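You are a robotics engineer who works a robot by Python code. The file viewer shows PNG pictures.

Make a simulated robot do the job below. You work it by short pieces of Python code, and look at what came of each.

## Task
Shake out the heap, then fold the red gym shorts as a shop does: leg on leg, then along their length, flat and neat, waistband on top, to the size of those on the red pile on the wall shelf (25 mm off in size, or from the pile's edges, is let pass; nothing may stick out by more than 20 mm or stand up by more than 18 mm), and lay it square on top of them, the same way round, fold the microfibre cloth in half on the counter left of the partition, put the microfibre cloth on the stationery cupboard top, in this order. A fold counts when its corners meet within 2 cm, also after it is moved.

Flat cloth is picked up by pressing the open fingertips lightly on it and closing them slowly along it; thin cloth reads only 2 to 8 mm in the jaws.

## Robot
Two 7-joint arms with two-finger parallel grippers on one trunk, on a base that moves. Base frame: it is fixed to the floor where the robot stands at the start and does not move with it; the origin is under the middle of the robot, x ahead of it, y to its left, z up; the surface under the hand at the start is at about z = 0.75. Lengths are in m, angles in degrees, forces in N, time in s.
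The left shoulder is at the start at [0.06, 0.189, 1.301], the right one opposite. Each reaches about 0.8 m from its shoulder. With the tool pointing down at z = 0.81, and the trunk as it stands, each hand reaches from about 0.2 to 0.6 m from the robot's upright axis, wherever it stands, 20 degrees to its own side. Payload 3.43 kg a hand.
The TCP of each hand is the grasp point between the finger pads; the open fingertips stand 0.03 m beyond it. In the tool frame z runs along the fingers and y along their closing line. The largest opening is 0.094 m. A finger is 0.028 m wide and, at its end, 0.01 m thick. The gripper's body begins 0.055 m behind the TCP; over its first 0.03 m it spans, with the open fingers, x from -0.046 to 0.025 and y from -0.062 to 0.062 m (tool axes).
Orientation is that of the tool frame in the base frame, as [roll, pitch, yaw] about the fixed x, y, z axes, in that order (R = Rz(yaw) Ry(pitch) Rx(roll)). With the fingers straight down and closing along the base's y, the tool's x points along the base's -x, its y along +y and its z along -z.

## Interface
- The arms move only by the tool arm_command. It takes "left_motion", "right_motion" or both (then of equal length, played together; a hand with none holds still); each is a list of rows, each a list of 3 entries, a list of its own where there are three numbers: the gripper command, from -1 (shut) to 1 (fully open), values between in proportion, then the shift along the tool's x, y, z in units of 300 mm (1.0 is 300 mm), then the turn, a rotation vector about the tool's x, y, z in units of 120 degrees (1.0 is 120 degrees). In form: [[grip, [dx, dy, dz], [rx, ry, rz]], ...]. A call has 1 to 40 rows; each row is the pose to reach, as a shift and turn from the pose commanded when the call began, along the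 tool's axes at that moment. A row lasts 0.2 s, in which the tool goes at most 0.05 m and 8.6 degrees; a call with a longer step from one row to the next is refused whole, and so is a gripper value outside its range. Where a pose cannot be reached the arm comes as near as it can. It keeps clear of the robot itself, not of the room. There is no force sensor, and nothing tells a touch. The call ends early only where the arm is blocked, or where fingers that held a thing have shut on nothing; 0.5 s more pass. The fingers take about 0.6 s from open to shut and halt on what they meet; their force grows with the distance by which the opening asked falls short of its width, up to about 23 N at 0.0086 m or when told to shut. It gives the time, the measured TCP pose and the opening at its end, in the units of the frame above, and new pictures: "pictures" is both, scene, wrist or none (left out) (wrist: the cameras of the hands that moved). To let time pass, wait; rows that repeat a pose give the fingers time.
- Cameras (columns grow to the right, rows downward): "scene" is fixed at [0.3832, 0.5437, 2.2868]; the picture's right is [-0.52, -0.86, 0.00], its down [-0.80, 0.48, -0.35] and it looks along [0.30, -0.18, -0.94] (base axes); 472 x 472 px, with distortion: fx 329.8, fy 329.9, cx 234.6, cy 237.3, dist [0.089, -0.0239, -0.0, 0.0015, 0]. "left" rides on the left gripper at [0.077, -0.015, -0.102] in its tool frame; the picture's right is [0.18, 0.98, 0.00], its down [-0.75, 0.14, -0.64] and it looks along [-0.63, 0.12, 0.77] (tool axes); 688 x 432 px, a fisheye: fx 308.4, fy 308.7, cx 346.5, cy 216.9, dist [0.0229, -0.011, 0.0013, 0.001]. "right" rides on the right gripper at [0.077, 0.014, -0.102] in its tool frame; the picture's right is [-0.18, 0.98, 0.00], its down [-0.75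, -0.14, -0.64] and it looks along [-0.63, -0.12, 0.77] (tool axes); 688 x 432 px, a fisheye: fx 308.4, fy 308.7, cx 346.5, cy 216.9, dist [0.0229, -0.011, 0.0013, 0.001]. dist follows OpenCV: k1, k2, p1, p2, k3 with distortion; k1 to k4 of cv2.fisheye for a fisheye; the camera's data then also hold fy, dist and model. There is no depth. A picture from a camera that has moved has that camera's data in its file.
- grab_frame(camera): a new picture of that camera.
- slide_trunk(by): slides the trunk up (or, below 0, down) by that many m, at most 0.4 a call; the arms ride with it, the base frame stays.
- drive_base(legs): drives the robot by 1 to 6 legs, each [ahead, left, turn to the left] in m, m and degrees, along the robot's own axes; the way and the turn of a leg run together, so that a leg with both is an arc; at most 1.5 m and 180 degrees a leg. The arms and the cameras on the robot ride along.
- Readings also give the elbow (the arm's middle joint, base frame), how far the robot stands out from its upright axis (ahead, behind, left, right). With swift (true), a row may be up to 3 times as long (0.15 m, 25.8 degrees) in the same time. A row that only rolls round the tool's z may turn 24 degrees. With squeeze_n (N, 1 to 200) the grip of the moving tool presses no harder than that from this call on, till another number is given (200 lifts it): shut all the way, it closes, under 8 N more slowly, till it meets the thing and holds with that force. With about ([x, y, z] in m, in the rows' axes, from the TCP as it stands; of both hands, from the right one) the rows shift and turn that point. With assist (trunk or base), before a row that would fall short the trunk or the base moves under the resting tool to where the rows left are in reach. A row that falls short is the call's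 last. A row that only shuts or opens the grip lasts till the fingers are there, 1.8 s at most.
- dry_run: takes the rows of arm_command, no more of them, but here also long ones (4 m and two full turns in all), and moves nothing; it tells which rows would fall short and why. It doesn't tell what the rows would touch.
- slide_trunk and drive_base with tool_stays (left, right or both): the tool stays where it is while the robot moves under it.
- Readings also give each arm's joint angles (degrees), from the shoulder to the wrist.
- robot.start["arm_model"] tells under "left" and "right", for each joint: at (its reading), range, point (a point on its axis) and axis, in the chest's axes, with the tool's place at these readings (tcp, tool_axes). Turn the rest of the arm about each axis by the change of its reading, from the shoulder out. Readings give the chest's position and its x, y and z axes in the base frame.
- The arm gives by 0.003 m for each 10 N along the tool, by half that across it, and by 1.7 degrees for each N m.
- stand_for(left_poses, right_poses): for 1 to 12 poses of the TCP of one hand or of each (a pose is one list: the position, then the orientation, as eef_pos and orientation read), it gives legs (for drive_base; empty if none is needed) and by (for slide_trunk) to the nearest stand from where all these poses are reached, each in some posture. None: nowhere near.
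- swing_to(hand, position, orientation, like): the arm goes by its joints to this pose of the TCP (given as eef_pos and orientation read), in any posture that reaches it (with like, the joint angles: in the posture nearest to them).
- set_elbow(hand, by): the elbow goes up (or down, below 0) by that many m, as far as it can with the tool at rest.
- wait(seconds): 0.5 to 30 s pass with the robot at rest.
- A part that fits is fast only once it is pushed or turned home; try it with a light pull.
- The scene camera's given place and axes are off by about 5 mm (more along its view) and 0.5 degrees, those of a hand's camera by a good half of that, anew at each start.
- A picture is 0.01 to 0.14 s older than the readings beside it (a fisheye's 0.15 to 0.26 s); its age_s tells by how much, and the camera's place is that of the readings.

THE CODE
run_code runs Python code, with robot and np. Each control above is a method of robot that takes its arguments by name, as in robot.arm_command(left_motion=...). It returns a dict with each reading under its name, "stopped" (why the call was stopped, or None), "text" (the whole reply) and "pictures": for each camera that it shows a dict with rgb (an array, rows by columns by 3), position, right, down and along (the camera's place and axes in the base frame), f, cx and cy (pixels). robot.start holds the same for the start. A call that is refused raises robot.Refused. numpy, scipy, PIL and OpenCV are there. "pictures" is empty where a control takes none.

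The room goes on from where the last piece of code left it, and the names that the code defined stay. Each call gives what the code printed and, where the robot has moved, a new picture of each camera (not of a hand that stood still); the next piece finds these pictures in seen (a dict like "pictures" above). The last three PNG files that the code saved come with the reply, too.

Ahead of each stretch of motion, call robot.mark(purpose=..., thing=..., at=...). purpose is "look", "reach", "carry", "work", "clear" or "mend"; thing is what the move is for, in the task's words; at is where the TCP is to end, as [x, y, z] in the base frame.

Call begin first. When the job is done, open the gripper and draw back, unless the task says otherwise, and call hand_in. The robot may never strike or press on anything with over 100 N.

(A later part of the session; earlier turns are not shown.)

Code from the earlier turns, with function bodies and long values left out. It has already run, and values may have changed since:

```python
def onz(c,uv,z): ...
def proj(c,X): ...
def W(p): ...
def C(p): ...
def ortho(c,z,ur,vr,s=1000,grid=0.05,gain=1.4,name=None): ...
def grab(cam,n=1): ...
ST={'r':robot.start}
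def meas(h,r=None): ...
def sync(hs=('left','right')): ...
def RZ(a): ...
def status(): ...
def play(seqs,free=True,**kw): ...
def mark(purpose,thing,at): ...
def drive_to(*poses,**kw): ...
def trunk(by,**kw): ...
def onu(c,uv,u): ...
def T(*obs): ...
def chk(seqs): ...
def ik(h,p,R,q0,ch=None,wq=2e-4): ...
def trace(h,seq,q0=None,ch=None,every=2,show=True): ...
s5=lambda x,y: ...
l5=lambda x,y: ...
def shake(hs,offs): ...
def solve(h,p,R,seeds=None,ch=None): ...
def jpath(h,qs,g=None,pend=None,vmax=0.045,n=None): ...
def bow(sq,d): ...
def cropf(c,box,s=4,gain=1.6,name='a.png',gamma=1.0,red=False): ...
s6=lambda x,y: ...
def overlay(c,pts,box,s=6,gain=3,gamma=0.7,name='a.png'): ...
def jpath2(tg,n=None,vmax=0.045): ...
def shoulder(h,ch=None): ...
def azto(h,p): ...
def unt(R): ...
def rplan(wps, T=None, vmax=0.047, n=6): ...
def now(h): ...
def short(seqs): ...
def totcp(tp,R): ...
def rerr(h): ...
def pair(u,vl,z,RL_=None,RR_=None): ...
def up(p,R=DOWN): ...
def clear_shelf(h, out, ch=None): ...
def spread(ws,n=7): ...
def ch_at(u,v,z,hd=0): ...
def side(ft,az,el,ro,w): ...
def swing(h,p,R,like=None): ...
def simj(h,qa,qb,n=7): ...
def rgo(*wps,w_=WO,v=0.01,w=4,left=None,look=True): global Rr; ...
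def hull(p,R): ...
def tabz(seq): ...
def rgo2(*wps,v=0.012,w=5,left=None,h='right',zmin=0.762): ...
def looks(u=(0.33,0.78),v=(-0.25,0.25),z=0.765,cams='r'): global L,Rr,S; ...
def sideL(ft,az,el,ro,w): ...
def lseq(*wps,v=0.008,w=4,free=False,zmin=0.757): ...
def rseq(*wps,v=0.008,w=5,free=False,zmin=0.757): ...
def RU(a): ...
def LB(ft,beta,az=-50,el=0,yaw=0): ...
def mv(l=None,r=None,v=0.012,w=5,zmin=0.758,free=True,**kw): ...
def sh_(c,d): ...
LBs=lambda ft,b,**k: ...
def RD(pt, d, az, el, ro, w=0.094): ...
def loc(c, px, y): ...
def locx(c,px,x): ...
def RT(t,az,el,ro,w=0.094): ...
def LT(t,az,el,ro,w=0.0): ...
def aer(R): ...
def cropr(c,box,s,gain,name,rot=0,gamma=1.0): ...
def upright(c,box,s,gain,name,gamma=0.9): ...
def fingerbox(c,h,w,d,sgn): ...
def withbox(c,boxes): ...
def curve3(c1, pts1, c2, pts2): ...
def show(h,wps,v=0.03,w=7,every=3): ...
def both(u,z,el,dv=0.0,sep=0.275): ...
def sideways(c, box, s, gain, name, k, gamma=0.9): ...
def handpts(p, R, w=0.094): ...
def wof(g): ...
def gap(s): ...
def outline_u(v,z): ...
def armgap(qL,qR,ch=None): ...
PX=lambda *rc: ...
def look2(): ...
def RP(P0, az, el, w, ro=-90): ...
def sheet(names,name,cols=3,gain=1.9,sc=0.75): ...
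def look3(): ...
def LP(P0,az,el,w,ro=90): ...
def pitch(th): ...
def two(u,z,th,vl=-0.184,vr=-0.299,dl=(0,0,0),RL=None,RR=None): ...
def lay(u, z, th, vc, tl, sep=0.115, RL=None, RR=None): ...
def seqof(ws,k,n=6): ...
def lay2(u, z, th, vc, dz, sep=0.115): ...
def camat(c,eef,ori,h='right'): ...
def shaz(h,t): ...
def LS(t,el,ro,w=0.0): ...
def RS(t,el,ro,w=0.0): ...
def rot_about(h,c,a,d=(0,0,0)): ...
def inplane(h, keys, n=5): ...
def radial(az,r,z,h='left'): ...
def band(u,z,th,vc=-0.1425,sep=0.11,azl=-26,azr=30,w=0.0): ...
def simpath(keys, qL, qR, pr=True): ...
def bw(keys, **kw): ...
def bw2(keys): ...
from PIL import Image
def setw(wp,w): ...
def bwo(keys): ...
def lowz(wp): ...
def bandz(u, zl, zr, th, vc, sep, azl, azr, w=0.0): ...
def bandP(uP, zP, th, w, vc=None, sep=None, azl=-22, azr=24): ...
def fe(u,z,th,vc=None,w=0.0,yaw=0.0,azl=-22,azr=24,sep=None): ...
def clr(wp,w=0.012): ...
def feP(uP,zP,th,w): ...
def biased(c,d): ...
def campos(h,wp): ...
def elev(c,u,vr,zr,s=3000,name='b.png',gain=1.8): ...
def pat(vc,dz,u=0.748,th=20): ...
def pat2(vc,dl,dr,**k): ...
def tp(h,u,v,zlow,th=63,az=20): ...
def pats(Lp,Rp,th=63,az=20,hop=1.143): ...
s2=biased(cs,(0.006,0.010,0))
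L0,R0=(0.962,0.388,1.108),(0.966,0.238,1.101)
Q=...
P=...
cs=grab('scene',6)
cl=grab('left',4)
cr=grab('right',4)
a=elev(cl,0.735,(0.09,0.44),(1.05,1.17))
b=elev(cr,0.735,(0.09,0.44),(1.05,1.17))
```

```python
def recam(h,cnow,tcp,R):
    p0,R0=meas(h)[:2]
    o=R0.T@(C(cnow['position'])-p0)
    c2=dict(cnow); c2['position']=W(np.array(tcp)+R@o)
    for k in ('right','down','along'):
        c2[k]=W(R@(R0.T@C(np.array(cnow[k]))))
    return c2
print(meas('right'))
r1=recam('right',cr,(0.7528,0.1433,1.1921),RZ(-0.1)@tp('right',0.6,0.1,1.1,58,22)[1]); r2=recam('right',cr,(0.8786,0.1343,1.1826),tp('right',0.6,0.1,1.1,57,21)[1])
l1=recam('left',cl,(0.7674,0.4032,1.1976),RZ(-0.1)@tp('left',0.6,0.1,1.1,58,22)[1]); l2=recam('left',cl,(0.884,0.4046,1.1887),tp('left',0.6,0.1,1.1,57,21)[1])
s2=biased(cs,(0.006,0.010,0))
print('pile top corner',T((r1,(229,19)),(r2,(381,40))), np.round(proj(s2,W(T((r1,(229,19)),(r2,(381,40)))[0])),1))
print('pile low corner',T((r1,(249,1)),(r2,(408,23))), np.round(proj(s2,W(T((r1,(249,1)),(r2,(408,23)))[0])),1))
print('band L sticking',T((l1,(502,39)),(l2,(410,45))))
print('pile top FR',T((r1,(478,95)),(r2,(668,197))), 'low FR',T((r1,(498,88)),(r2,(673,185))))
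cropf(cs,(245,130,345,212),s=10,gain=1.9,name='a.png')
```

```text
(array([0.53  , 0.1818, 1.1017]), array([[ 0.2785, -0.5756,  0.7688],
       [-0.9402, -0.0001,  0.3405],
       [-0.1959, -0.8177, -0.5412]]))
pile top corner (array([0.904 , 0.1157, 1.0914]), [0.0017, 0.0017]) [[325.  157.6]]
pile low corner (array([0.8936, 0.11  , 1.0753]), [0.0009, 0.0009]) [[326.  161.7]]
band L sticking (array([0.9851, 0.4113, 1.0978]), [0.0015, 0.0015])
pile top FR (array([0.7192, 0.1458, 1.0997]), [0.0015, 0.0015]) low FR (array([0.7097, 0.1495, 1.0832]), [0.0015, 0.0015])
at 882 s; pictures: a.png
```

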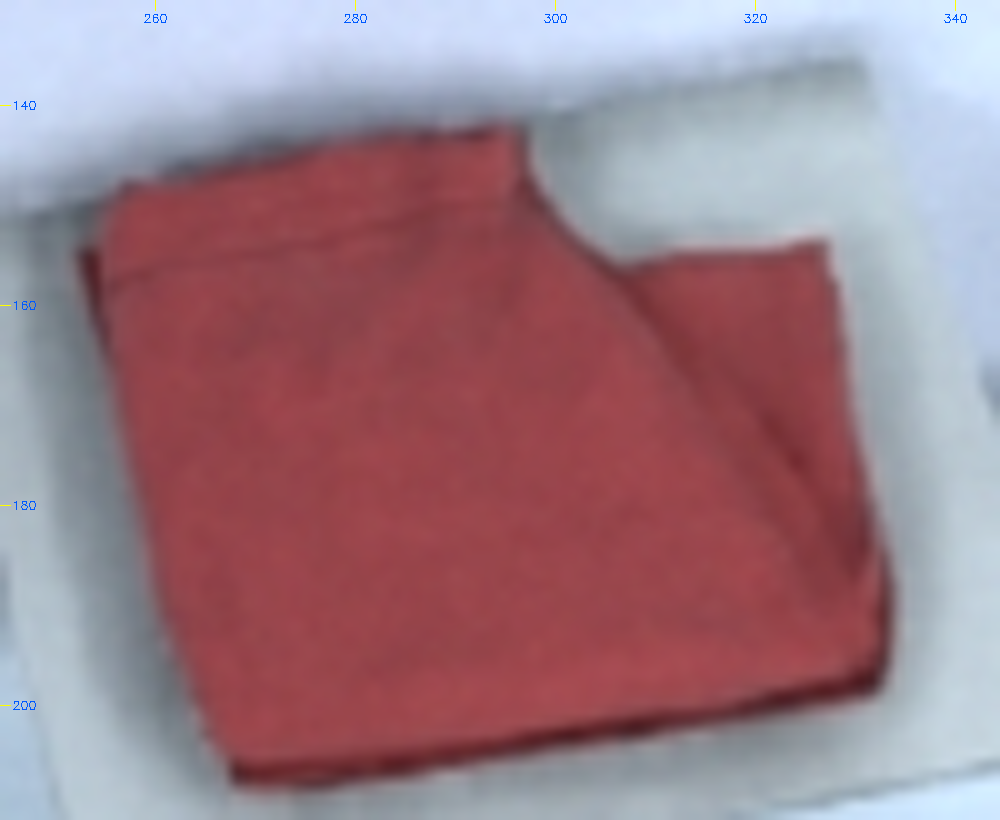

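```python
ortho(cs,0.755,(0.55,0.95),(0.08,0.48),s=2000,name='a.png')
for px in [(229,73),(294,41)]: print('L',px,np.round(C(onz(cl,px,0.757)),3))
for px in [(476,69),(409,40)]: print('R',px,np.round(C(onz(cr,px,0.75)),3))
cropf(cl,(200,0,320,90),s=7,gain=1.8,name='b.png')
cropf(cr,(385,0,505,90),s=7,gain=1.8,name='c.png')
```

```text
L (229, 73) [[0.706 0.203 0.757]]
L (294, 41) [[0.854 0.208 0.757]]
R (476, 69) [[0.687 0.357 0.75 ]]
R (409, 40) [[0.834 0.36  0.75 ]]
at 882 s; pictures: a.png, b.png, c.png
```

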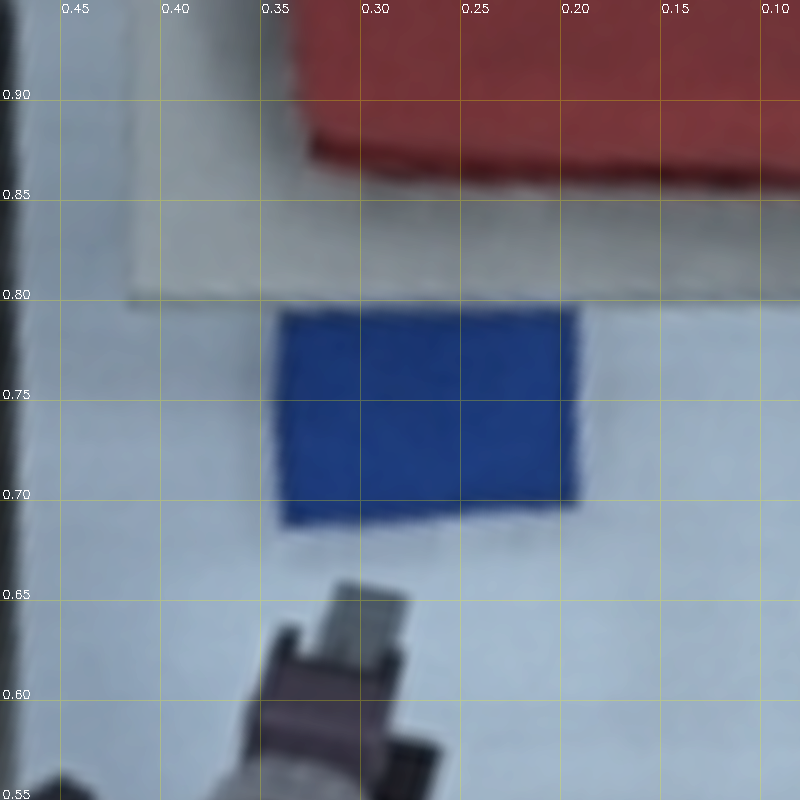

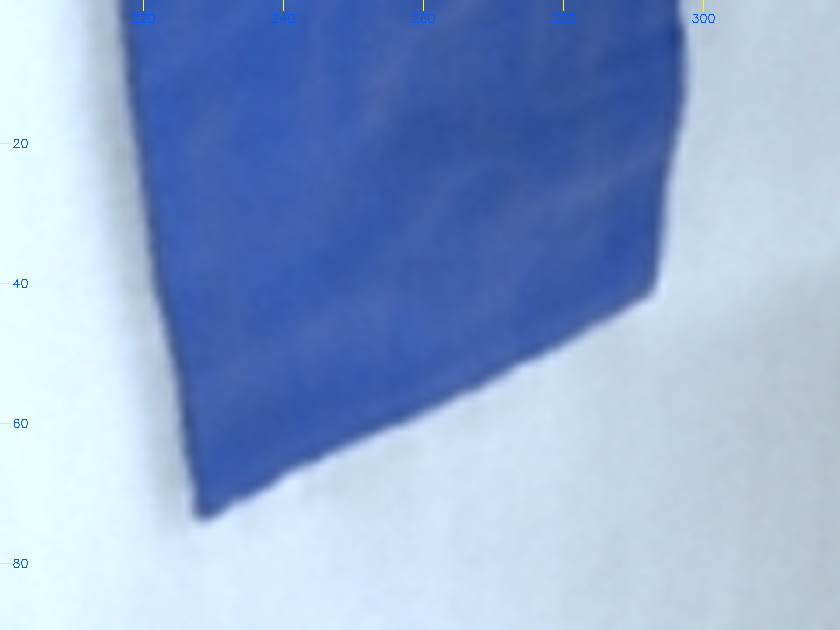

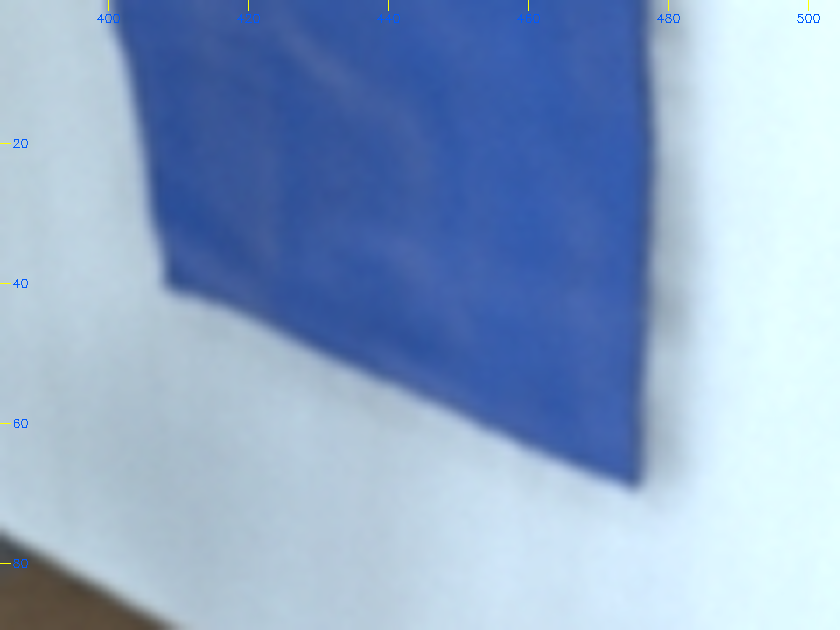

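```python
mark('reach','microfibre cloth',(0.725,0.278,0.80))
trunk(-0.06)
sync()
def pr2(u,zl,zr,th=50,vc=0.278,sep=0.108,yaw=0.0,az=24):
    a,b=bandz(u,zl,zr,th,vc,sep,-az,az+2)
    d=np.array([np.radians(yaw)*sep/2,0,0])
    return (a[0]-d,a[1],a[2]),(b[0]+d,b[1],b[2])
P=[band(0.60,0.90,44,vc=0.28,sep=0.14,azl=-23,azr=24,w=0.0),pr2(0.72,0.785,0.779,yaw=3.5),pr2(0.745,0.765,0.759,yaw=3.5),pr2(0.745,0.7535,0.7475,yaw=3.5),pr2(0.60,0.7535,0.7475,yaw=1.7),pr2(0.441,0.7535,0.7475)]
show('left',[p[0] for p in P]); show('right',[p[1] for p in P])
```

```text
left rows 22 short []
0 [ -3. -12.  20. 124. -69. -19. -20.] err 0.000 0.0 elb [0.15 0.47 1.3 ] wr [0.38 0.46 1.14]
3 [ -5.  -1.  32. 112. -58. -22. -31.] err 0.000 0.0 elb [0.23 0.46 1.27] wr [0.42 0.44 1.07]
6 [ -5.  17.  31.  98. -60. -23. -28.] err 0.000 0.0 elb [0.31 0.45 1.22] wr [0.49 0.43 1.01]
9 [ -5.  43.  17.  83. -78. -21.  -8.] err 0.000 0.0 elb [0.39 0.45 1.16] wr [0.58 0.43 0.96]
12 [ -5.  46.  20.  78. -73. -22. -13.] err 0.000 0.0 elb [0.4  0.44 1.13] wr [0.58 0.43 0.93]
15 [ -7.  21.  45.  93. -44. -29. -44.] err 0.000 0.0 elb [0.34 0.44 1.17] wr [0.47 0.43 0.93]
18 [ -9.   6.  57. 108. -30. -37. -58.] err 0.000 0.0 elb [0.3  0.44 1.19] wr [0.37 0.43 0.93]
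21 [-13.  -4.  63. 120. -22. -45. -64.] err 0.000 0.0 elb [0.27 0.44 1.2 ] wr [0.3  0.43 0.93]
shelf 0.132
right rows 22 short []
0 [ -5.  -9.  15. 126. -66. -18. -22.] err 0.000 0.0 elb [0.15 0.09 1.3 ] wr [0.38 0.11 1.14]
3 [ -4.   3.  26. 115. -57. -24. -32.] err 0.000 0.0 elb [0.24 0.1  1.27] wr [0.43 0.11 1.07]
6 [ -4.  22.  25. 101. -61. -25. -29.] err 0.000 0.0 elb [0.32 0.11 1.22] wr [0.5  0.12 1.01]
9 [ -4.  47.  12.  84. -80. -24.  -8.] err 0.000 0.0 elb [0.39 0.11 1.15] wr [0.58 0.12 0.95]
12 [ -4.  51.  15.  79. -76. -24. -12.] err 0.000 0.0 elb [0.41 0.11 1.12] wr [0.59 0.12 0.92]
15 [ -5.  28.  37.  97. -47. -32. -44.] err 0.000 0.0 elb [0.36 0.11 1.17] wr [0.47 0.12 0.92]
18 [ -7.  14.  48. 113. -33. -42. -58.] err 0.000 0.0 elb [0.32 0.11 1.19] wr [0.38 0.12 0.92]
21 [ -9.   6.  56. 124. -26. -51. -65.] err 0.000 0.0 elb [0.29 0.12 1.19] wr [0.31 0.12 0.92]
shelf 0.132
at 883 s; pictures: scene, right, left
```

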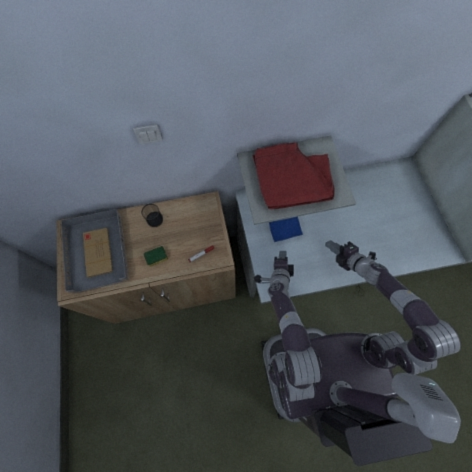

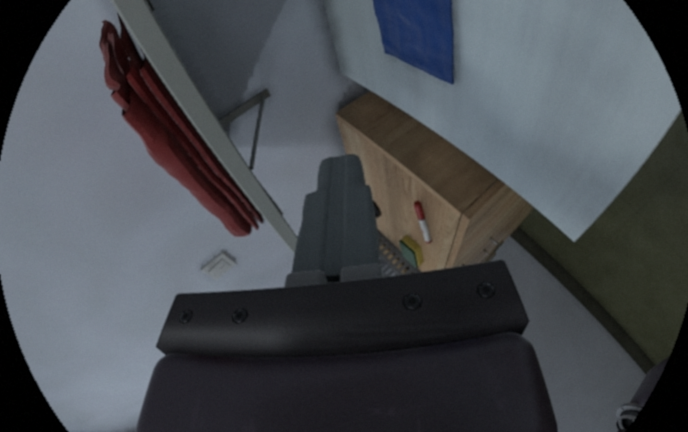

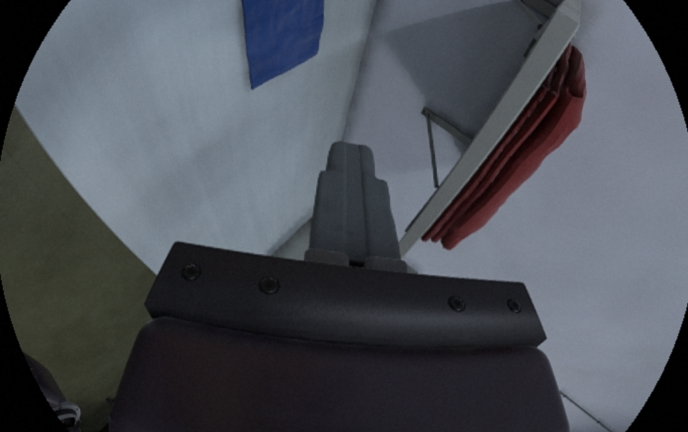

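```python
SP=0.088
P=[band(0.61,0.90,44,vc=0.28,sep=0.13,azl=-23,azr=24,w=0.0),pr2(0.725,0.787,0.781,yaw=3.5,sep=SP),pr2(0.745,0.766,0.760,yaw=3.5,sep=SP)]
mark('reach','microfibre cloth',(0.727,0.278,0.785))
mv(l=[p[0] for p in P],r=[p[1] for p in P],v=0.03,w=6)
Q=[pr2(0.745,0.758,0.752,yaw=3.5,sep=SP),pr2(0.745,0.754,0.748,yaw=3.5,sep=SP)]
play({'left':[q[0] for q in Q],'right':[q[1] for q in Q]})
status(); print(ST['err'])
```

```text
w 0.0 0.0 qL [-6.0, 51.0, 11.8, 78.3, -81.8, -20.1, -3.8] qR [-5.0, 56.0, 6.0, 79.0, -83.3, -22.8, -3.5] tabz 0.781
t 886.3 stopped None base [0.0685 0.2823] 0.0 chest z 0.9894
  left tcp [0.7251 0.3337 0.7861] tip [0.7428 0.3215 0.7651] z [ 0.59 -0.41 -0.7 ] y [0.77 0.   0.64] w 0.0 err [0. 0. 0.] 
      q [-6.0, 52.0, 13.2, 76.7, -79.3, -20.2, -6.4] elb [0.409 0.438 1.123]
  right tcp [0.7307 0.2206 0.7803] tip [0.7479 0.2339 0.7597] z [ 0.57  0.44 -0.69] y [-0.77  0.   -0.64] w 0.0 err [0. 0. 0.] 
      q [-4.7, 57.2, 6.6, 78.0, -82.0, -23.5, -4.6] elb [0.417 0.114 1.115]
{'left': array([ 0.0004, -0.0005,  0.0003]), 'right': array([ 0.0003, -0.0003,  0.0005])}
at 886 s; pictures: scene, right, left
```

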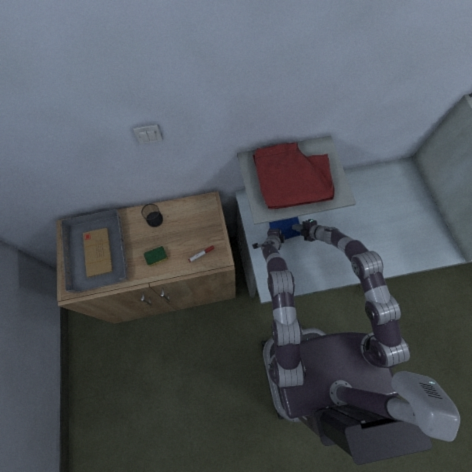

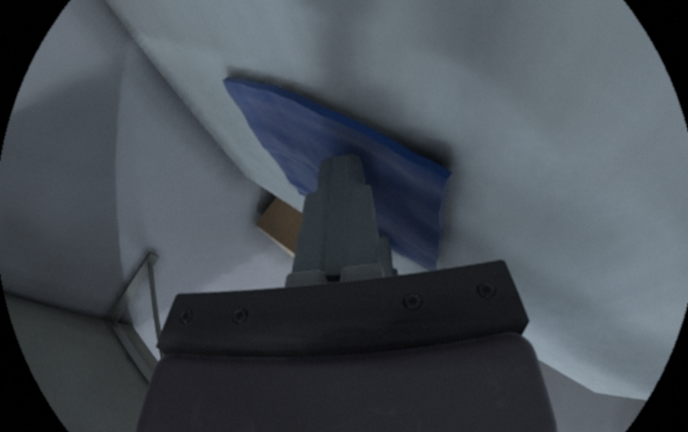

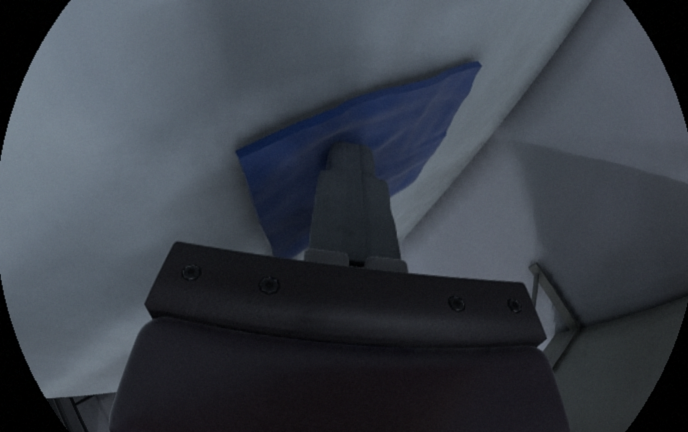

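```python
mark('work','microfibre cloth: slide it out to the counter front',(0.62,0.278,0.785))
P=[pr2(0.744,0.752,0.746,yaw=3.5,sep=SP),pr2(0.74,0.752,0.746,yaw=3.5,sep=SP),pr2(0.64,0.752,0.746,yaw=2.0,sep=SP)]
Q=[pr2(0.7445,0.752,0.746,yaw=3.5,sep=SP)]+[pr2(u,0.752,0.746,yaw=3.5-1.5*(0.745-u)/0.105,sep=SP) for u in (0.74,0.73,0.715,0.70,0.685,0.67,0.655,0.64)]
play({'left':[q[0] for q in Q],'right':[q[1] for q in Q]})
status(); print(ST['err'])
cs=grab('scene',3)
ortho(cs,0.755,(0.45,0.85),(0.08,0.48),s=2000,name='a.png')
```

```text
t 888.5 stopped None base [0.0685 0.2823] 0.0 chest z 0.9895
  left tcp [0.6213 0.3345 0.7854] tip [0.6389 0.3223 0.7644] z [ 0.59 -0.41 -0.7 ] y [ 0.76 -0.    0.64] w 0.0 err [0. 0. 0.] 
      q [-7.5, 27.7, 38.8, 89.3, -47.7, -26.1, -39.4] elb [0.359 0.437 1.162]
  right tcp [0.6234 0.221  0.7787] tip [0.6408 0.234  0.758 ] z [ 0.58  0.43 -0.69] y [-0.76 -0.   -0.64] w 0.0 err [0. 0. 0.] 
      q [-6.4, 34.7, 28.9, 95.0, -48.2, -29.7, -40.9] elb [0.373 0.117 1.16 ]
{'left': array([0.0004, 0.0003, 0.0016]), 'right': array([-0.0008,  0.0001,  0.0009])}
at 888 s; pictures: scene, right, left, a.png
```

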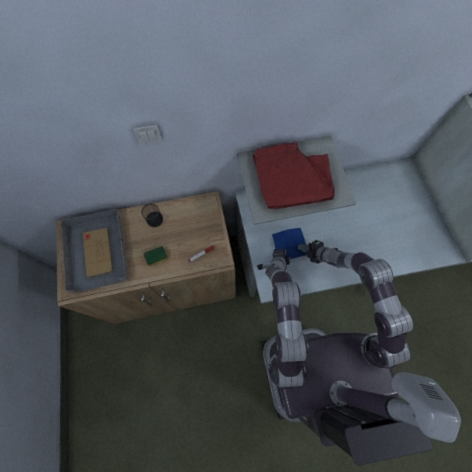

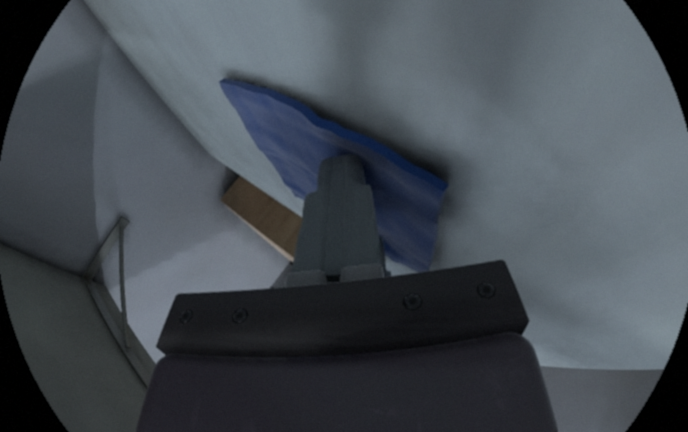

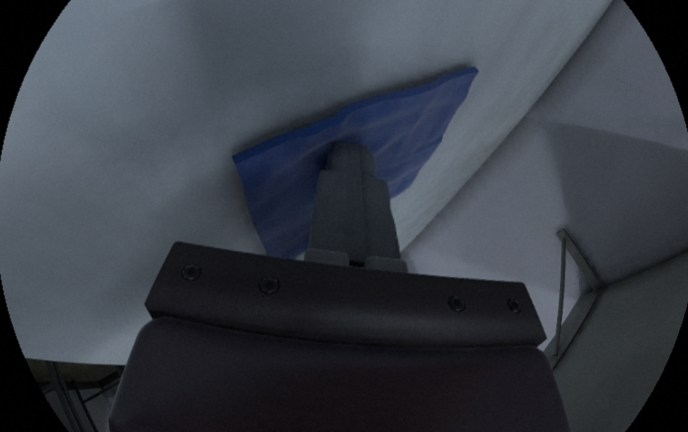

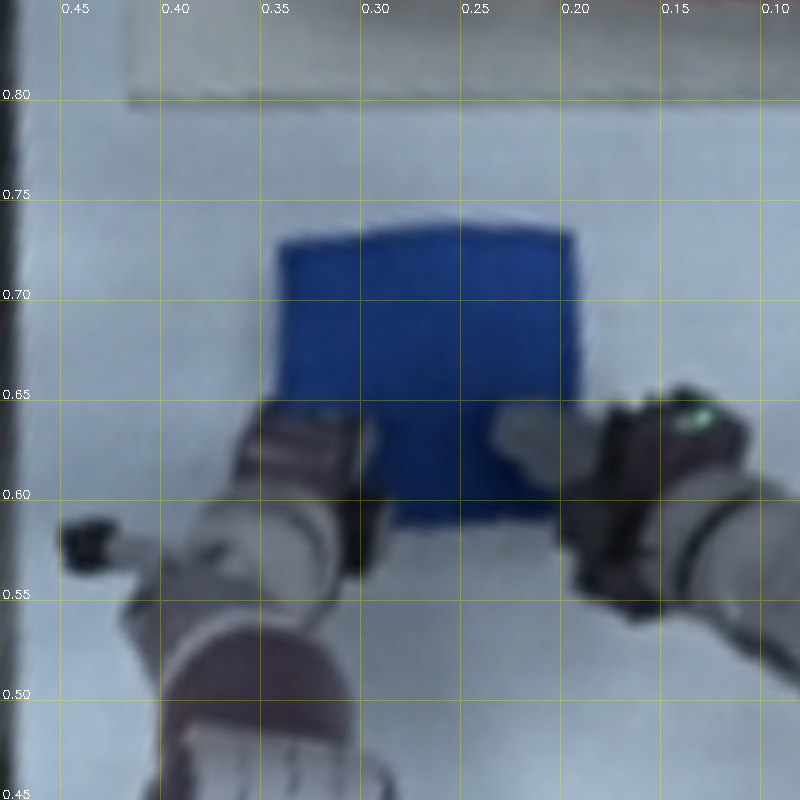

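```python
mark('work','microfibre cloth: slide it out to the counter front',(0.417,0.278,0.785))
us=[0.632,0.615,0.595,0.575,0.555,0.535,0.515,0.495,0.475,0.458,0.445,0.437,0.435]
Q=[pr2(u,0.7525,0.746,yaw=2.0-2.5*(0.64-u)/0.205,sep=SP) for u in us]
play({'left':[q[0] for q in Q],'right':[q[1] for q in Q]})
status(); print(ST['err'])
cs=grab('scene',3)
ortho(cs,0.755,(0.28,0.68),(0.08,0.48),s=2000,name='a.png')
```

```text
t 891.6 stopped None base [0.0685 0.2823] 0.0 chest z 0.9894
  left tcp [0.4167 0.3341 0.7847] tip [0.4342 0.3217 0.7637] z [ 0.58 -0.41 -0.7 ] y [0.77 0.   0.64] w 0.0 err [0. 0. 0.] 
      q [-16.2, 2.8, 56.1, 125.2, -17.8, -49.5, -65.4] elb [0.282 0.423 1.201]
  right tcp [0.4173 0.2213 0.7797] tip [0.4348 0.2345 0.7593] z [ 0.59  0.44 -0.68] y [-0.76  0.   -0.65] w 0.0 err [0. 0. 0.] 
      q [-13.5, 10.4, 50.8, 128.2, -20.7, -55.9, -67.3] elb [0.306 0.133 1.192]
{'left': array([-0.0011, -0.0001,  0.0004]), 'right': array([-0.    ,  0.0004,  0.0019])}
at 892 s; pictures: scene, right, left, a.png
```

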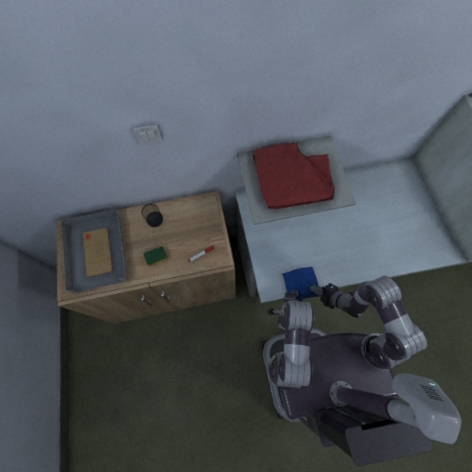

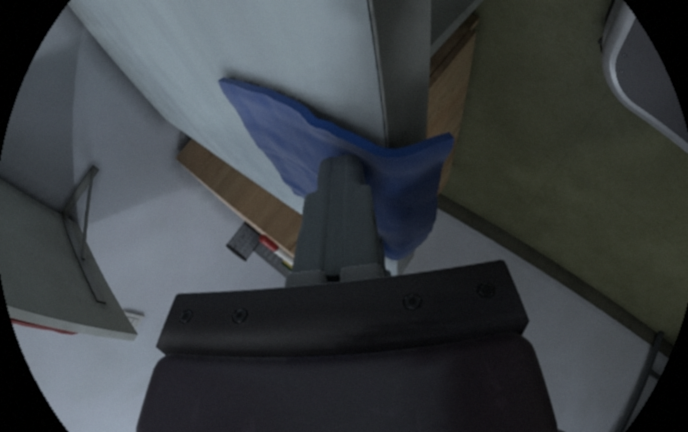

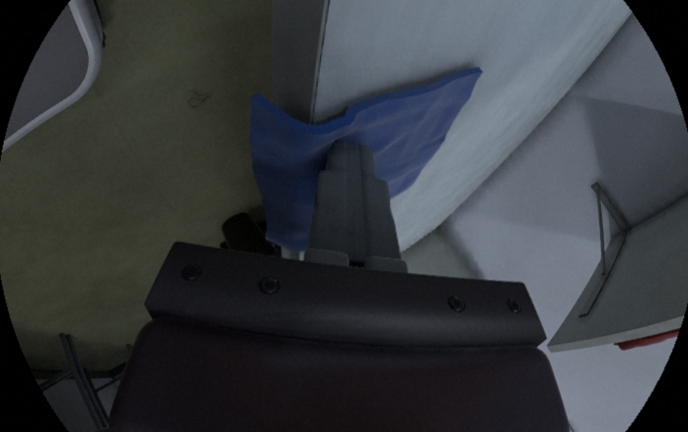

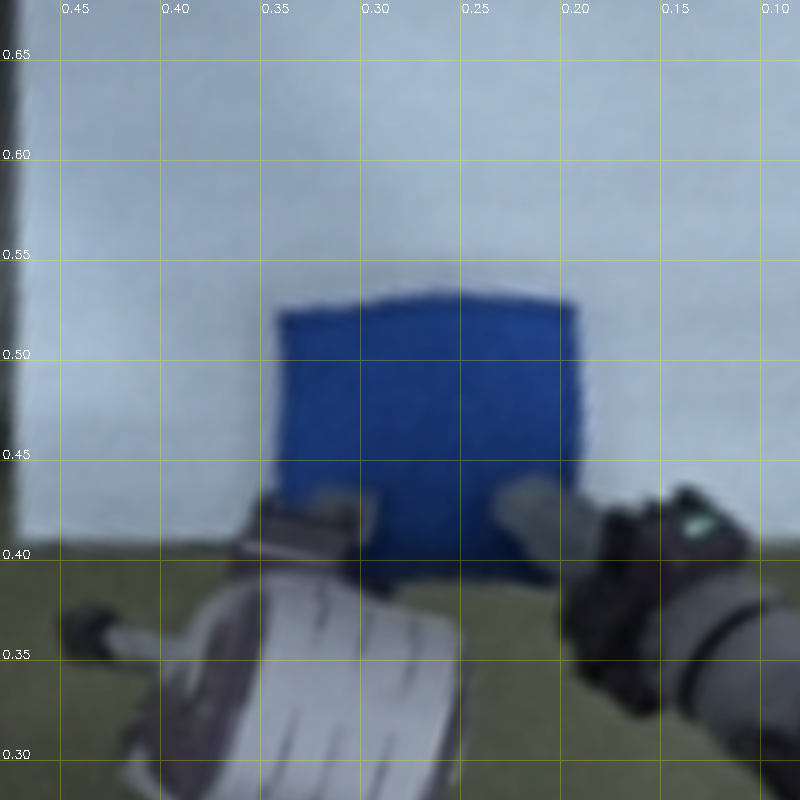

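```python
sync()
VC2=0.277; SEP2=0.096
def shiftu(P,d): return [((p[0][0]+[d,0,0],p[0][1],p[0][2]),(p[1][0]+[d,0,0],p[1][1],p[1][2])) for p in P]
SC=[band(0.40,0.80,45,vc=VC2,sep=SEP2,azl=-24,azr=26,w=0.02),band(0.36,0.775,28,vc=VC2,sep=SEP2,azl=-24,azr=26,w=0.055),bandP(0.365,0.718,18,0.06,azl=-24,azr=26),bandP(0.406,0.718,18,0.06,azl=-24,azr=26),bandP(0.406,0.76,18,0.0,azl=-24,azr=26),
    band(0.42,0.81,40,vc=VC2,sep=SEP2,azl=-24,azr=26),band(0.46,0.81,70,vc=VC2,sep=SEP2,azl=-24,azr=26),band(0.515,0.768,100,vc=VC2,sep=SEP2,azl=-24,azr=26)]
for b in (-0.01,-0.04):
    d=0.0685-b; print('base',b)
    P=shiftu(SC,d)
    show('left',[p[0] for p in P]); show('right',[p[1] for p in P])
```

```text
base -0.01
left rows 20 short ["row 5, 6 (row 5: the arm would meet the robot's body; short by 0.016 m and 5.0 degrees; another posture of the arm reaches the last pose; with assist "]
0 [-15.   2.  54. 125. -19. -47. -65.] err 0.000 0.0 elb [0.28 0.43 1.21] wr [0.31 0.42 0.94]
3 [-18.   1.  66. 123.  -9. -68. -76.] err 0.000 0.0 elb [0.28 0.42 1.18] wr [0.27 0.42 0.91]
6 [-17.  18.  81.  97.  -7. -89. -85.] err 0.000 0.0 elb [0.32 0.41 1.08] wr [0.28 0.42 0.81]
9 [-15.   1.  63. 117. -13. -62. -76.] err 0.000 0.0 elb [0.28 0.43 1.19] wr [0.31 0.42 0.91]
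12 [-10.   7.  38. 118. -40. -28. -45.] err 0.000 0.0 elb [0.28 0.44 1.23] wr [0.39 0.42 0.98]
15 [  -7.   34.    2.  114. -120.  -26.   40.] err 0.000 0.0 elb [0.33 0.44 1.23] wr [0.5  0.42 1.02]
18 [  -6.   57.   -7.   85. -149.  -54.   77.] err 0.000 0.0 elb [0.4  0.44 1.15] wr [0.62 0.42 0.99]
19 [  -5.   60.   -8.   80. -151.  -58.   79.] err 0.000 0.0 elb [0.41 0.44 1.14] wr [0.63 0.42 0.98]
shelf 0.088
right rows 20 short ["row 5, 6 (row 5: the arm would meet the robot's body; short by 0.01 m and 3.0 degrees; another posture of the arm reaches the last pose; with assist t"]
0 [-12.  10.  48. 128. -23. -53. -66.] err 0.000 0.0 elb [0.3  0.13 1.2 ] wr [0.31 0.13 0.93]
3 [-13.   8.  58. 127. -16. -71. -77.] err 0.000 0.0 elb [0.3  0.13 1.18] wr [0.28 0.13 0.91]
6 [-13.  25.  73. 102. -14. -94. -87.] err 0.000 0.0 elb [0.34 0.14 1.08] wr [0.28 0.13 0.81]
9 [-11.   8.  56. 121. -18. -67. -77.] err 0.000 0.0 elb [0.3  0.12 1.18] wr [0.31 0.13 0.91]
12 [ -8.  11.  33. 122. -43. -32. -45.] err 0.000 0.0 elb [0.29 0.11 1.24] wr [0.39 0.13 0.98]
15 [  -5.   34.    2.  115. -116.  -28.   35.] err 0.000 0.0 elb [0.33 0.11 1.23] wr [0.5  0.13 1.01]
18 [  -4.   57.   -7.   85. -147.  -55.   74.] err 0.000 0.0 elb [0.4  0.11 1.15] wr [0.62 0.13 0.98]
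19 [  -4.   60.   -7.   80. -148.  -59.   77.] err 0.000 0.0 elb [0.41 0.11 1.14] wr [0.63 0.13 0.98]
shelf 0.091
base -0.04
left rows 21 short []
0 [-15.   3.  54. 124. -20. -47. -64.] err 0.000 0.0 elb [0.28 0.43 1.21] wr [0.31 0.42 0.94]
3 [-13.   4.  54. 119. -18. -50. -70.] err 0.000 0.0 elb [0.29 0.43 1.2 ] wr [0.34 0.42 0.94]
6 [-17.  20.  78.  99.  -7. -90. -85.] err 0.000 0.0 elb [0.32 0.41 1.08] wr [0.28 0.42 0.81]
9 [-14.  10.  66. 108. -12. -71. -80.] err 0.000 0.0 elb [0.31 0.42 1.15] wr [0.32 0.42 0.88]
12 [-10.   7.  44. 114. -31. -34. -56.] err 0.000 0.0 elb [0.29 0.44 1.22] wr [0.39 0.42 0.97]
15 [  -7.   31.    6.  114. -103.  -22.   21.] err 0.000 0.0 elb [0.33 0.44 1.23] wr [0.49 0.42 1.01]
18 [  -6.   53.   -6.   87. -147.  -49.   73.] err 0.000 0.0 elb [0.39 0.44 1.17] wr [0.61 0.42 1.  ]
20 [  -5.   66.   -9.   69. -152.  -64.   83.] err 0.000 0.0 elb [0.42 0.44 1.11] wr [0.66 0.42 0.98]
shelf 0.073
right rows 21 short []
0 [-12.  10.  48. 127. -23. -53. -66.] err 0.000 0.0 elb [0.3  0.13 1.2 ] wr [0.31 0.13 0.93]
3 [ -9.  10.  46. 123. -24. -53. -69.] err 0.000 0.0 elb [0.3  0.12 1.21] wr [0.34 0.13 0.94]
6 [-13.  27.  70. 104. -14. -94. -87.] err 0.000 0.0 elb [0.34 0.14 1.08] wr [0.28 0.13 0.81]
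9 [-10.  17.  59. 112. -18. -75. -81.] err 0.000 0.0 elb [0.33 0.13 1.15] wr [0.33 0.13 0.87]
12 [ -8.  12.  38. 118. -35. -38. -55.] err 0.000 0.0 elb [0.3  0.11 1.22] wr [0.39 0.13 0.97]
15 [  -5.   32.    6.  114. -101.  -24.   18.] err 0.000 0.0 elb [0.33 0.11 1.23] wr [0.49 0.13 1.01]
18 [  -4.   54.   -6.   87. -145.  -49.   70.] err 0.000 0.0 elb [0.39 0.11 1.16] wr [0.61 0.13 1.  ]
20 [  -4.   67.   -9.   69. -150.  -65.   80.] err 0.000 0.0 elb [0.42 0.11 1.11] wr [0.66 0.13 0.98]
shelf 0.076
at 892 s; pictures: scene
```

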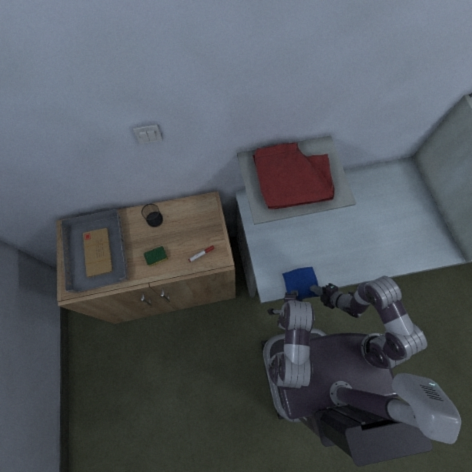

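```python
mark('reach','microfibre cloth: front edge',(0.335,0.277,0.755))
P=[pr2(0.436,0.772,0.766,sep=SP),band(0.465,0.80,42,vc=VC2,sep=SEP2,azl=-24,azr=26,w=0.03)]
mv(l=[p[0] for p in P],r=[p[1] for p in P],v=0.02,w=6,zmin=0.75)
drive_to((-0.043,0.279,0))
sync()
P=[bandP(0.362,0.718,18,0.06,azl=-24,azr=26)]
mv(l=[p[0] for p in P],r=[p[1] for p in P],v=0.02,w=6)
status()
cs=grab('scene',3); cl=grab('left',3); cr=grab('right',3)
ortho(cs,0.755,(0.28,0.68),(0.08,0.48),s=2000,name='a.png')
```

```text
w 0.0296 0.0296 qL [-14.9, -0.9, 55.1, 125.1, -15.8, -51.6, -69.9] qR [-11.0, 6.2, 47.7, 128.9, -22.0, -54.9, -69.3] tabz 0.844
w 0.0604 0.0604 qL [-16.1, 19.3, 79.3, 98.4, -8.8, -90.6, -84.9] qR [-13.9, 26.2, 70.9, 103.6, -12.8, -94.0, -86.4] tabz 9
t 896.2 stopped None base [-0.0451  0.2766] -0.1 chest z 0.9895
  left tcp [0.3458 0.3371 0.7547] tip [0.3718 0.3248 0.7463] z [ 0.87 -0.41 -0.28] y [0.31 0.   0.95] w 0.0604 err [0. 0. 0.] 
      q [-16.1, 19.3, 79.3, 98.4, -8.8, -90.6, -84.9] elb [0.211 0.408 1.082]
  right tcp [0.3461 0.2159 0.7548] tip [0.3717 0.2291 0.7464] z [ 0.85  0.44 -0.28] y [-0.31  0.   -0.95] w 0.0604 err [0. 0. 0.] 
      q [-13.9, 26.2, 70.9, 103.6, -12.8, -94.0, -86.4] elb [0.232 0.142 1.078]
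at 896 s; pictures: scene, right, left, a.png
```

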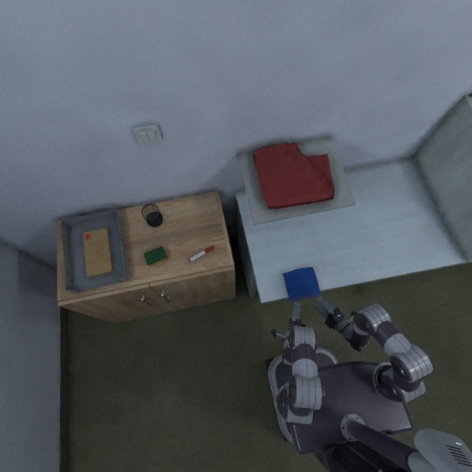

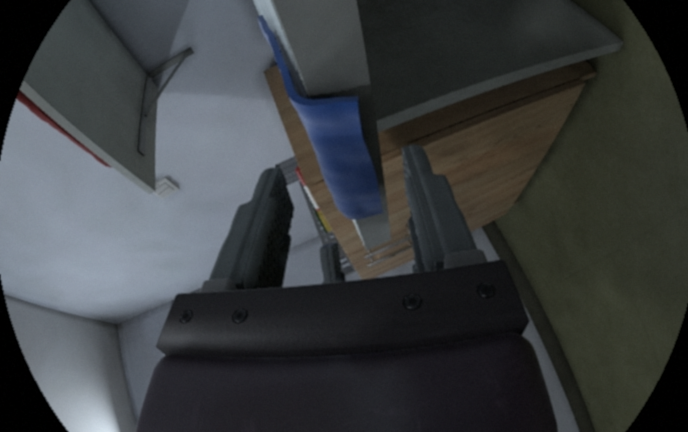

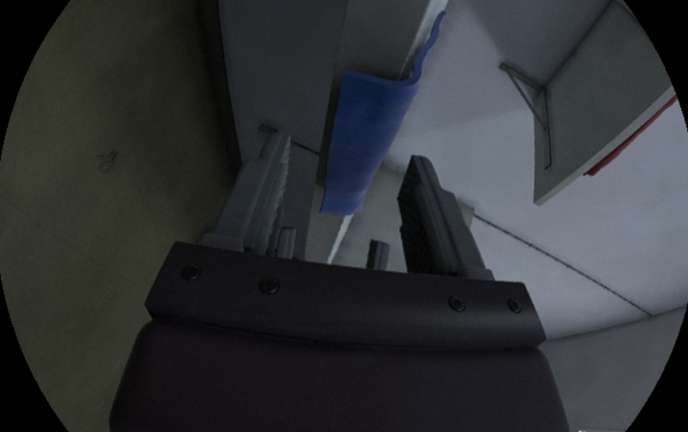

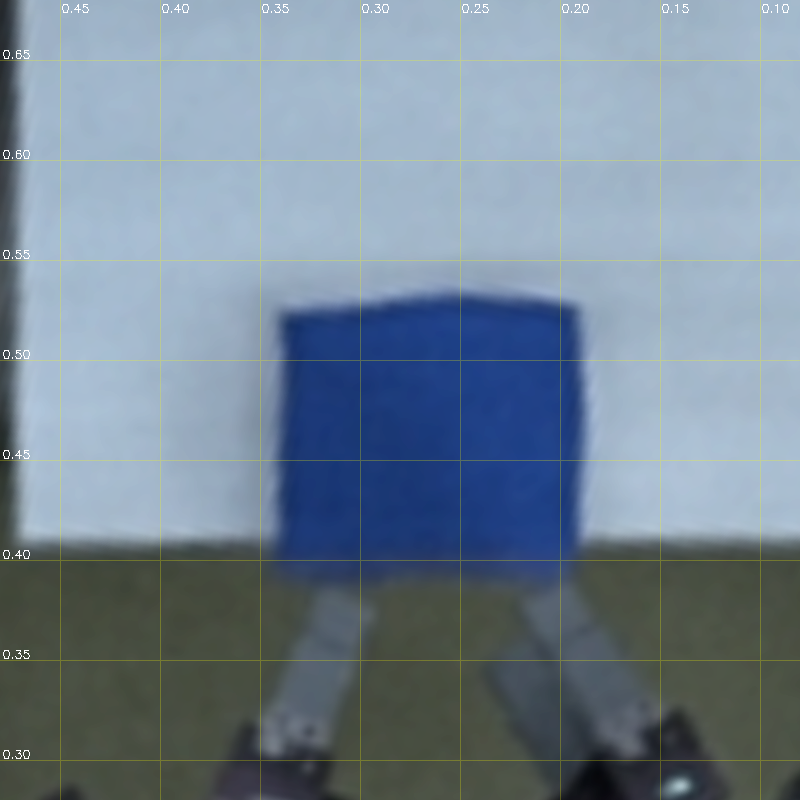

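```python
print('near L',T((cl,(344,71)),(cr,(384,212))))
print('near R',T((cl,(321,211)),(cr,(357,97))))
print('bend L',T((cl,(414,84)),(cr,(352,217))))
print('bend R',T((cl,(351,213)),(cr,(297,101))))
print('far L',T((cl,(444,13)),(cr,(305,150))) )
# counter's lower front edge and top front edge
for px in [(340,40),(327,120),(309,230)]: print('L low',px,np.round(C(onz(cl,px,0.715)),3), np.round(onu(cl,px,0.418),3))
for px in [(360,20),(371,90),(386,200)]: print('R low',px,np.round(C(onz(cr,px,0.71)),3), np.round(onu(cr,px,0.418),3))
sideways(cl,(260,0,460,260),4,2.2,'b.png',-1)
sideways(cr,(240,0,440,260),4,2.2,'c.png',1)
```

```text
near L (array([0.3976, 0.358 , 0.7248]), [0.0029, 0.0029])
near R (array([0.398 , 0.2125, 0.7293]), [0.0027, 0.0027])
bend L (array([0.4068, 0.3604, 0.7551]), [0.0049, 0.0049])
bend R (array([0.4101, 0.2103, 0.7554]), [0.0005, 0.0005])
far L (array([0.504 , 0.3624, 0.762 ]), [0.0027, 0.0027])
L low (340, 40) [[0.423 0.358 0.715]] [[0.418 0.361 0.717]]
L low (327, 120) [[0.427 0.29  0.715]] [[0.418 0.3   0.718]]
L low (309, 230) [[0.428 0.09  0.715]] [[0.418 0.114 0.718]]
R low (360, 20) [[0.421 0.185 0.71 ]] [[0.418 0.183 0.711]]
R low (371, 90) [[0.421 0.235 0.71 ]] [[0.418 0.232 0.711]]
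R low (386, 200) [[0.421 0.387 0.71 ]] [[0.418 0.382 0.711]]
at 896 s; pictures: b.png, c.png
```

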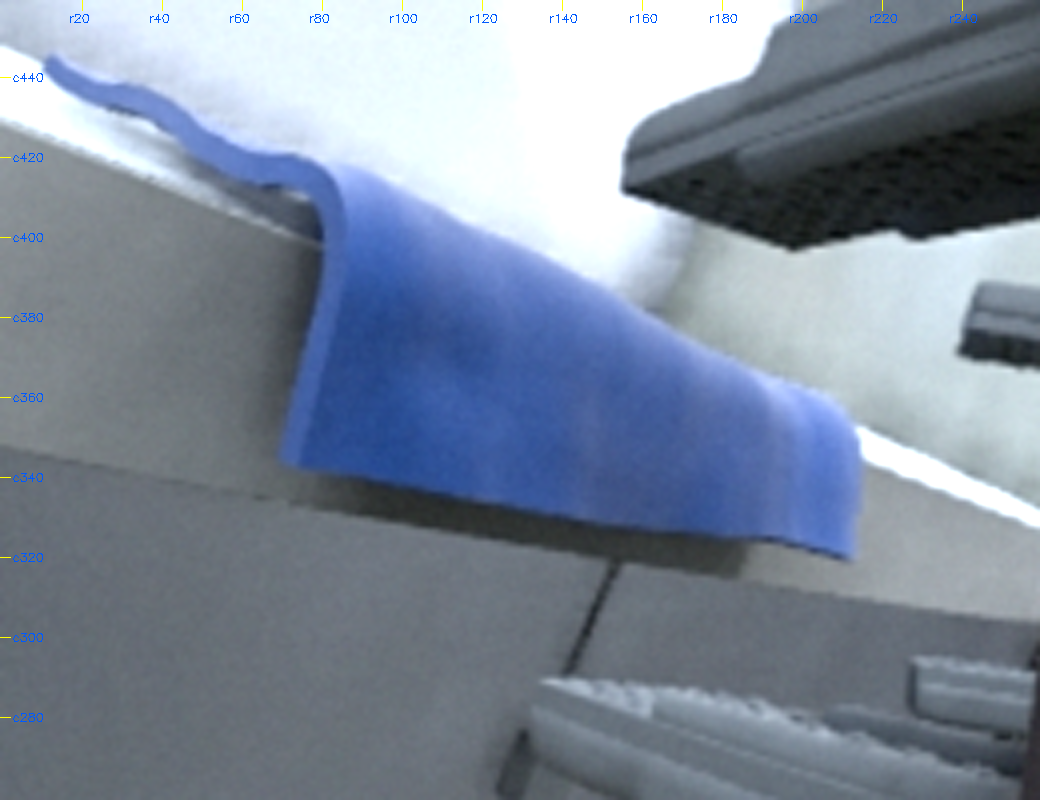

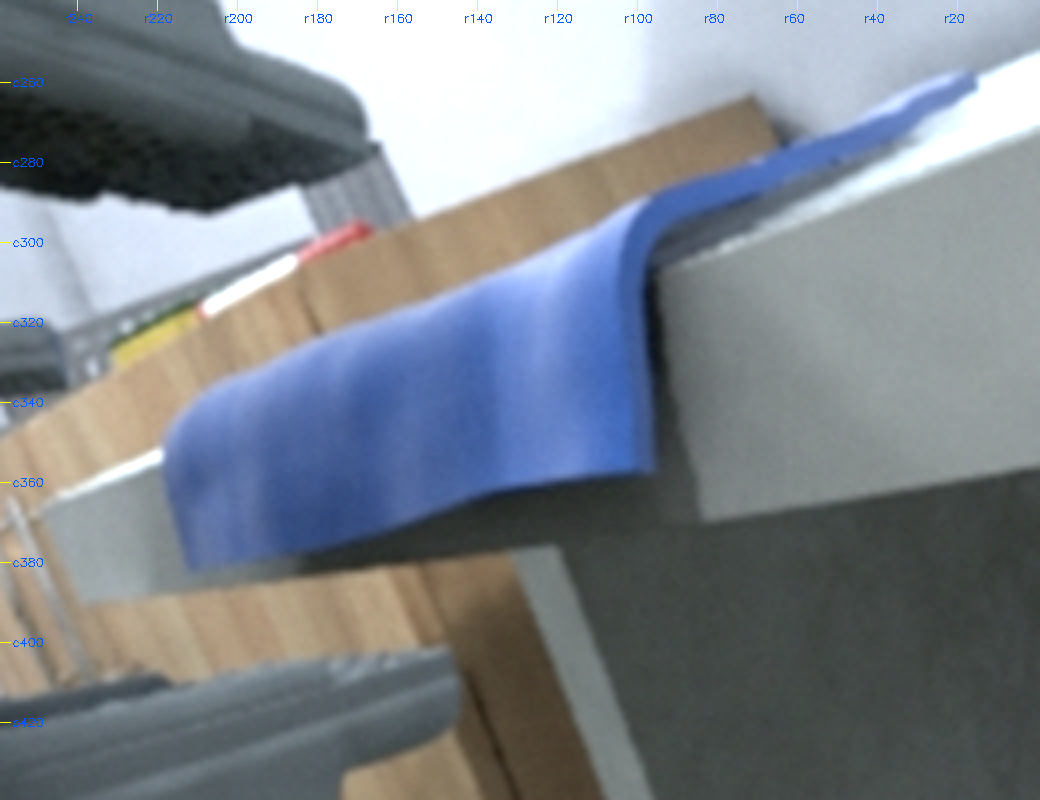

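```python
VC2=0.283; SEP2=0.096
def bP(uP,zP,w,th=16):
    a=bandP(uP,zP+0.002,th,w,azl=-24,azr=26)[0]; b=bandP(uP,zP-0.002,th,w,azl=-24,azr=26)[1]; return a,b
mark('reach','microfibre cloth: front edge',(0.38,0.283,0.78))
Q=[bP(0.378,0.714,0.06),bP(0.395,0.713,0.06),bP(0.405,0.713,0.06),bP(0.408,0.716,0.06),bP(0.408,0.723,0.06),bP(0.404,0.727,0.058),bP(0.400,0.731,0.055),bP(0.397,0.738,0.05),bP(0.398,0.746,0.045),bP(0.401,0.753,0.04)]
play({'left':[q[0] for q in Q],'right':[q[1] for q in Q]})
status(); print(ST['err'])
cl=grab('left',3); cr=grab('right',3)
sideways(cl,(260,0,460,260),4,2.2,'b.png',-1)
sideways(cr,(240,0,440,260),4,2.2,'c.png',1)
```

```text
t 898.6 stopped None base [-0.0451  0.2766] -0.1 chest z 0.9894
  left tcp [0.3804 0.3435 0.7814] tip [0.4067 0.3313 0.7739] z [ 0.88 -0.41 -0.25] y [ 0.27 -0.01  0.96] w 0.0395 err [0. 0. 0.] 
      q [-11.7, 15.6, 75.1, 99.2, -12.8, -85.3, -86.1] elb [0.212 0.424 1.106]
  right tcp [0.3808 0.2218 0.7778] tip [0.4068 0.235  0.7705] z [ 0.87  0.44 -0.24] y [-0.27 -0.   -0.96] w 0.0395 err [0. 0. 0.] 
      q [-13.4, 23.4, 67.2, 102.9, -13.1, -89.1, -86.2] elb [0.231 0.139 1.099]
{'left': array([ 0.0002,  0.0003, -0.0004]), 'right': array([ 0.0002, -0.    ,  0.0001])}
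at 899 s; pictures: scene, right, left, b.png, c.png
```

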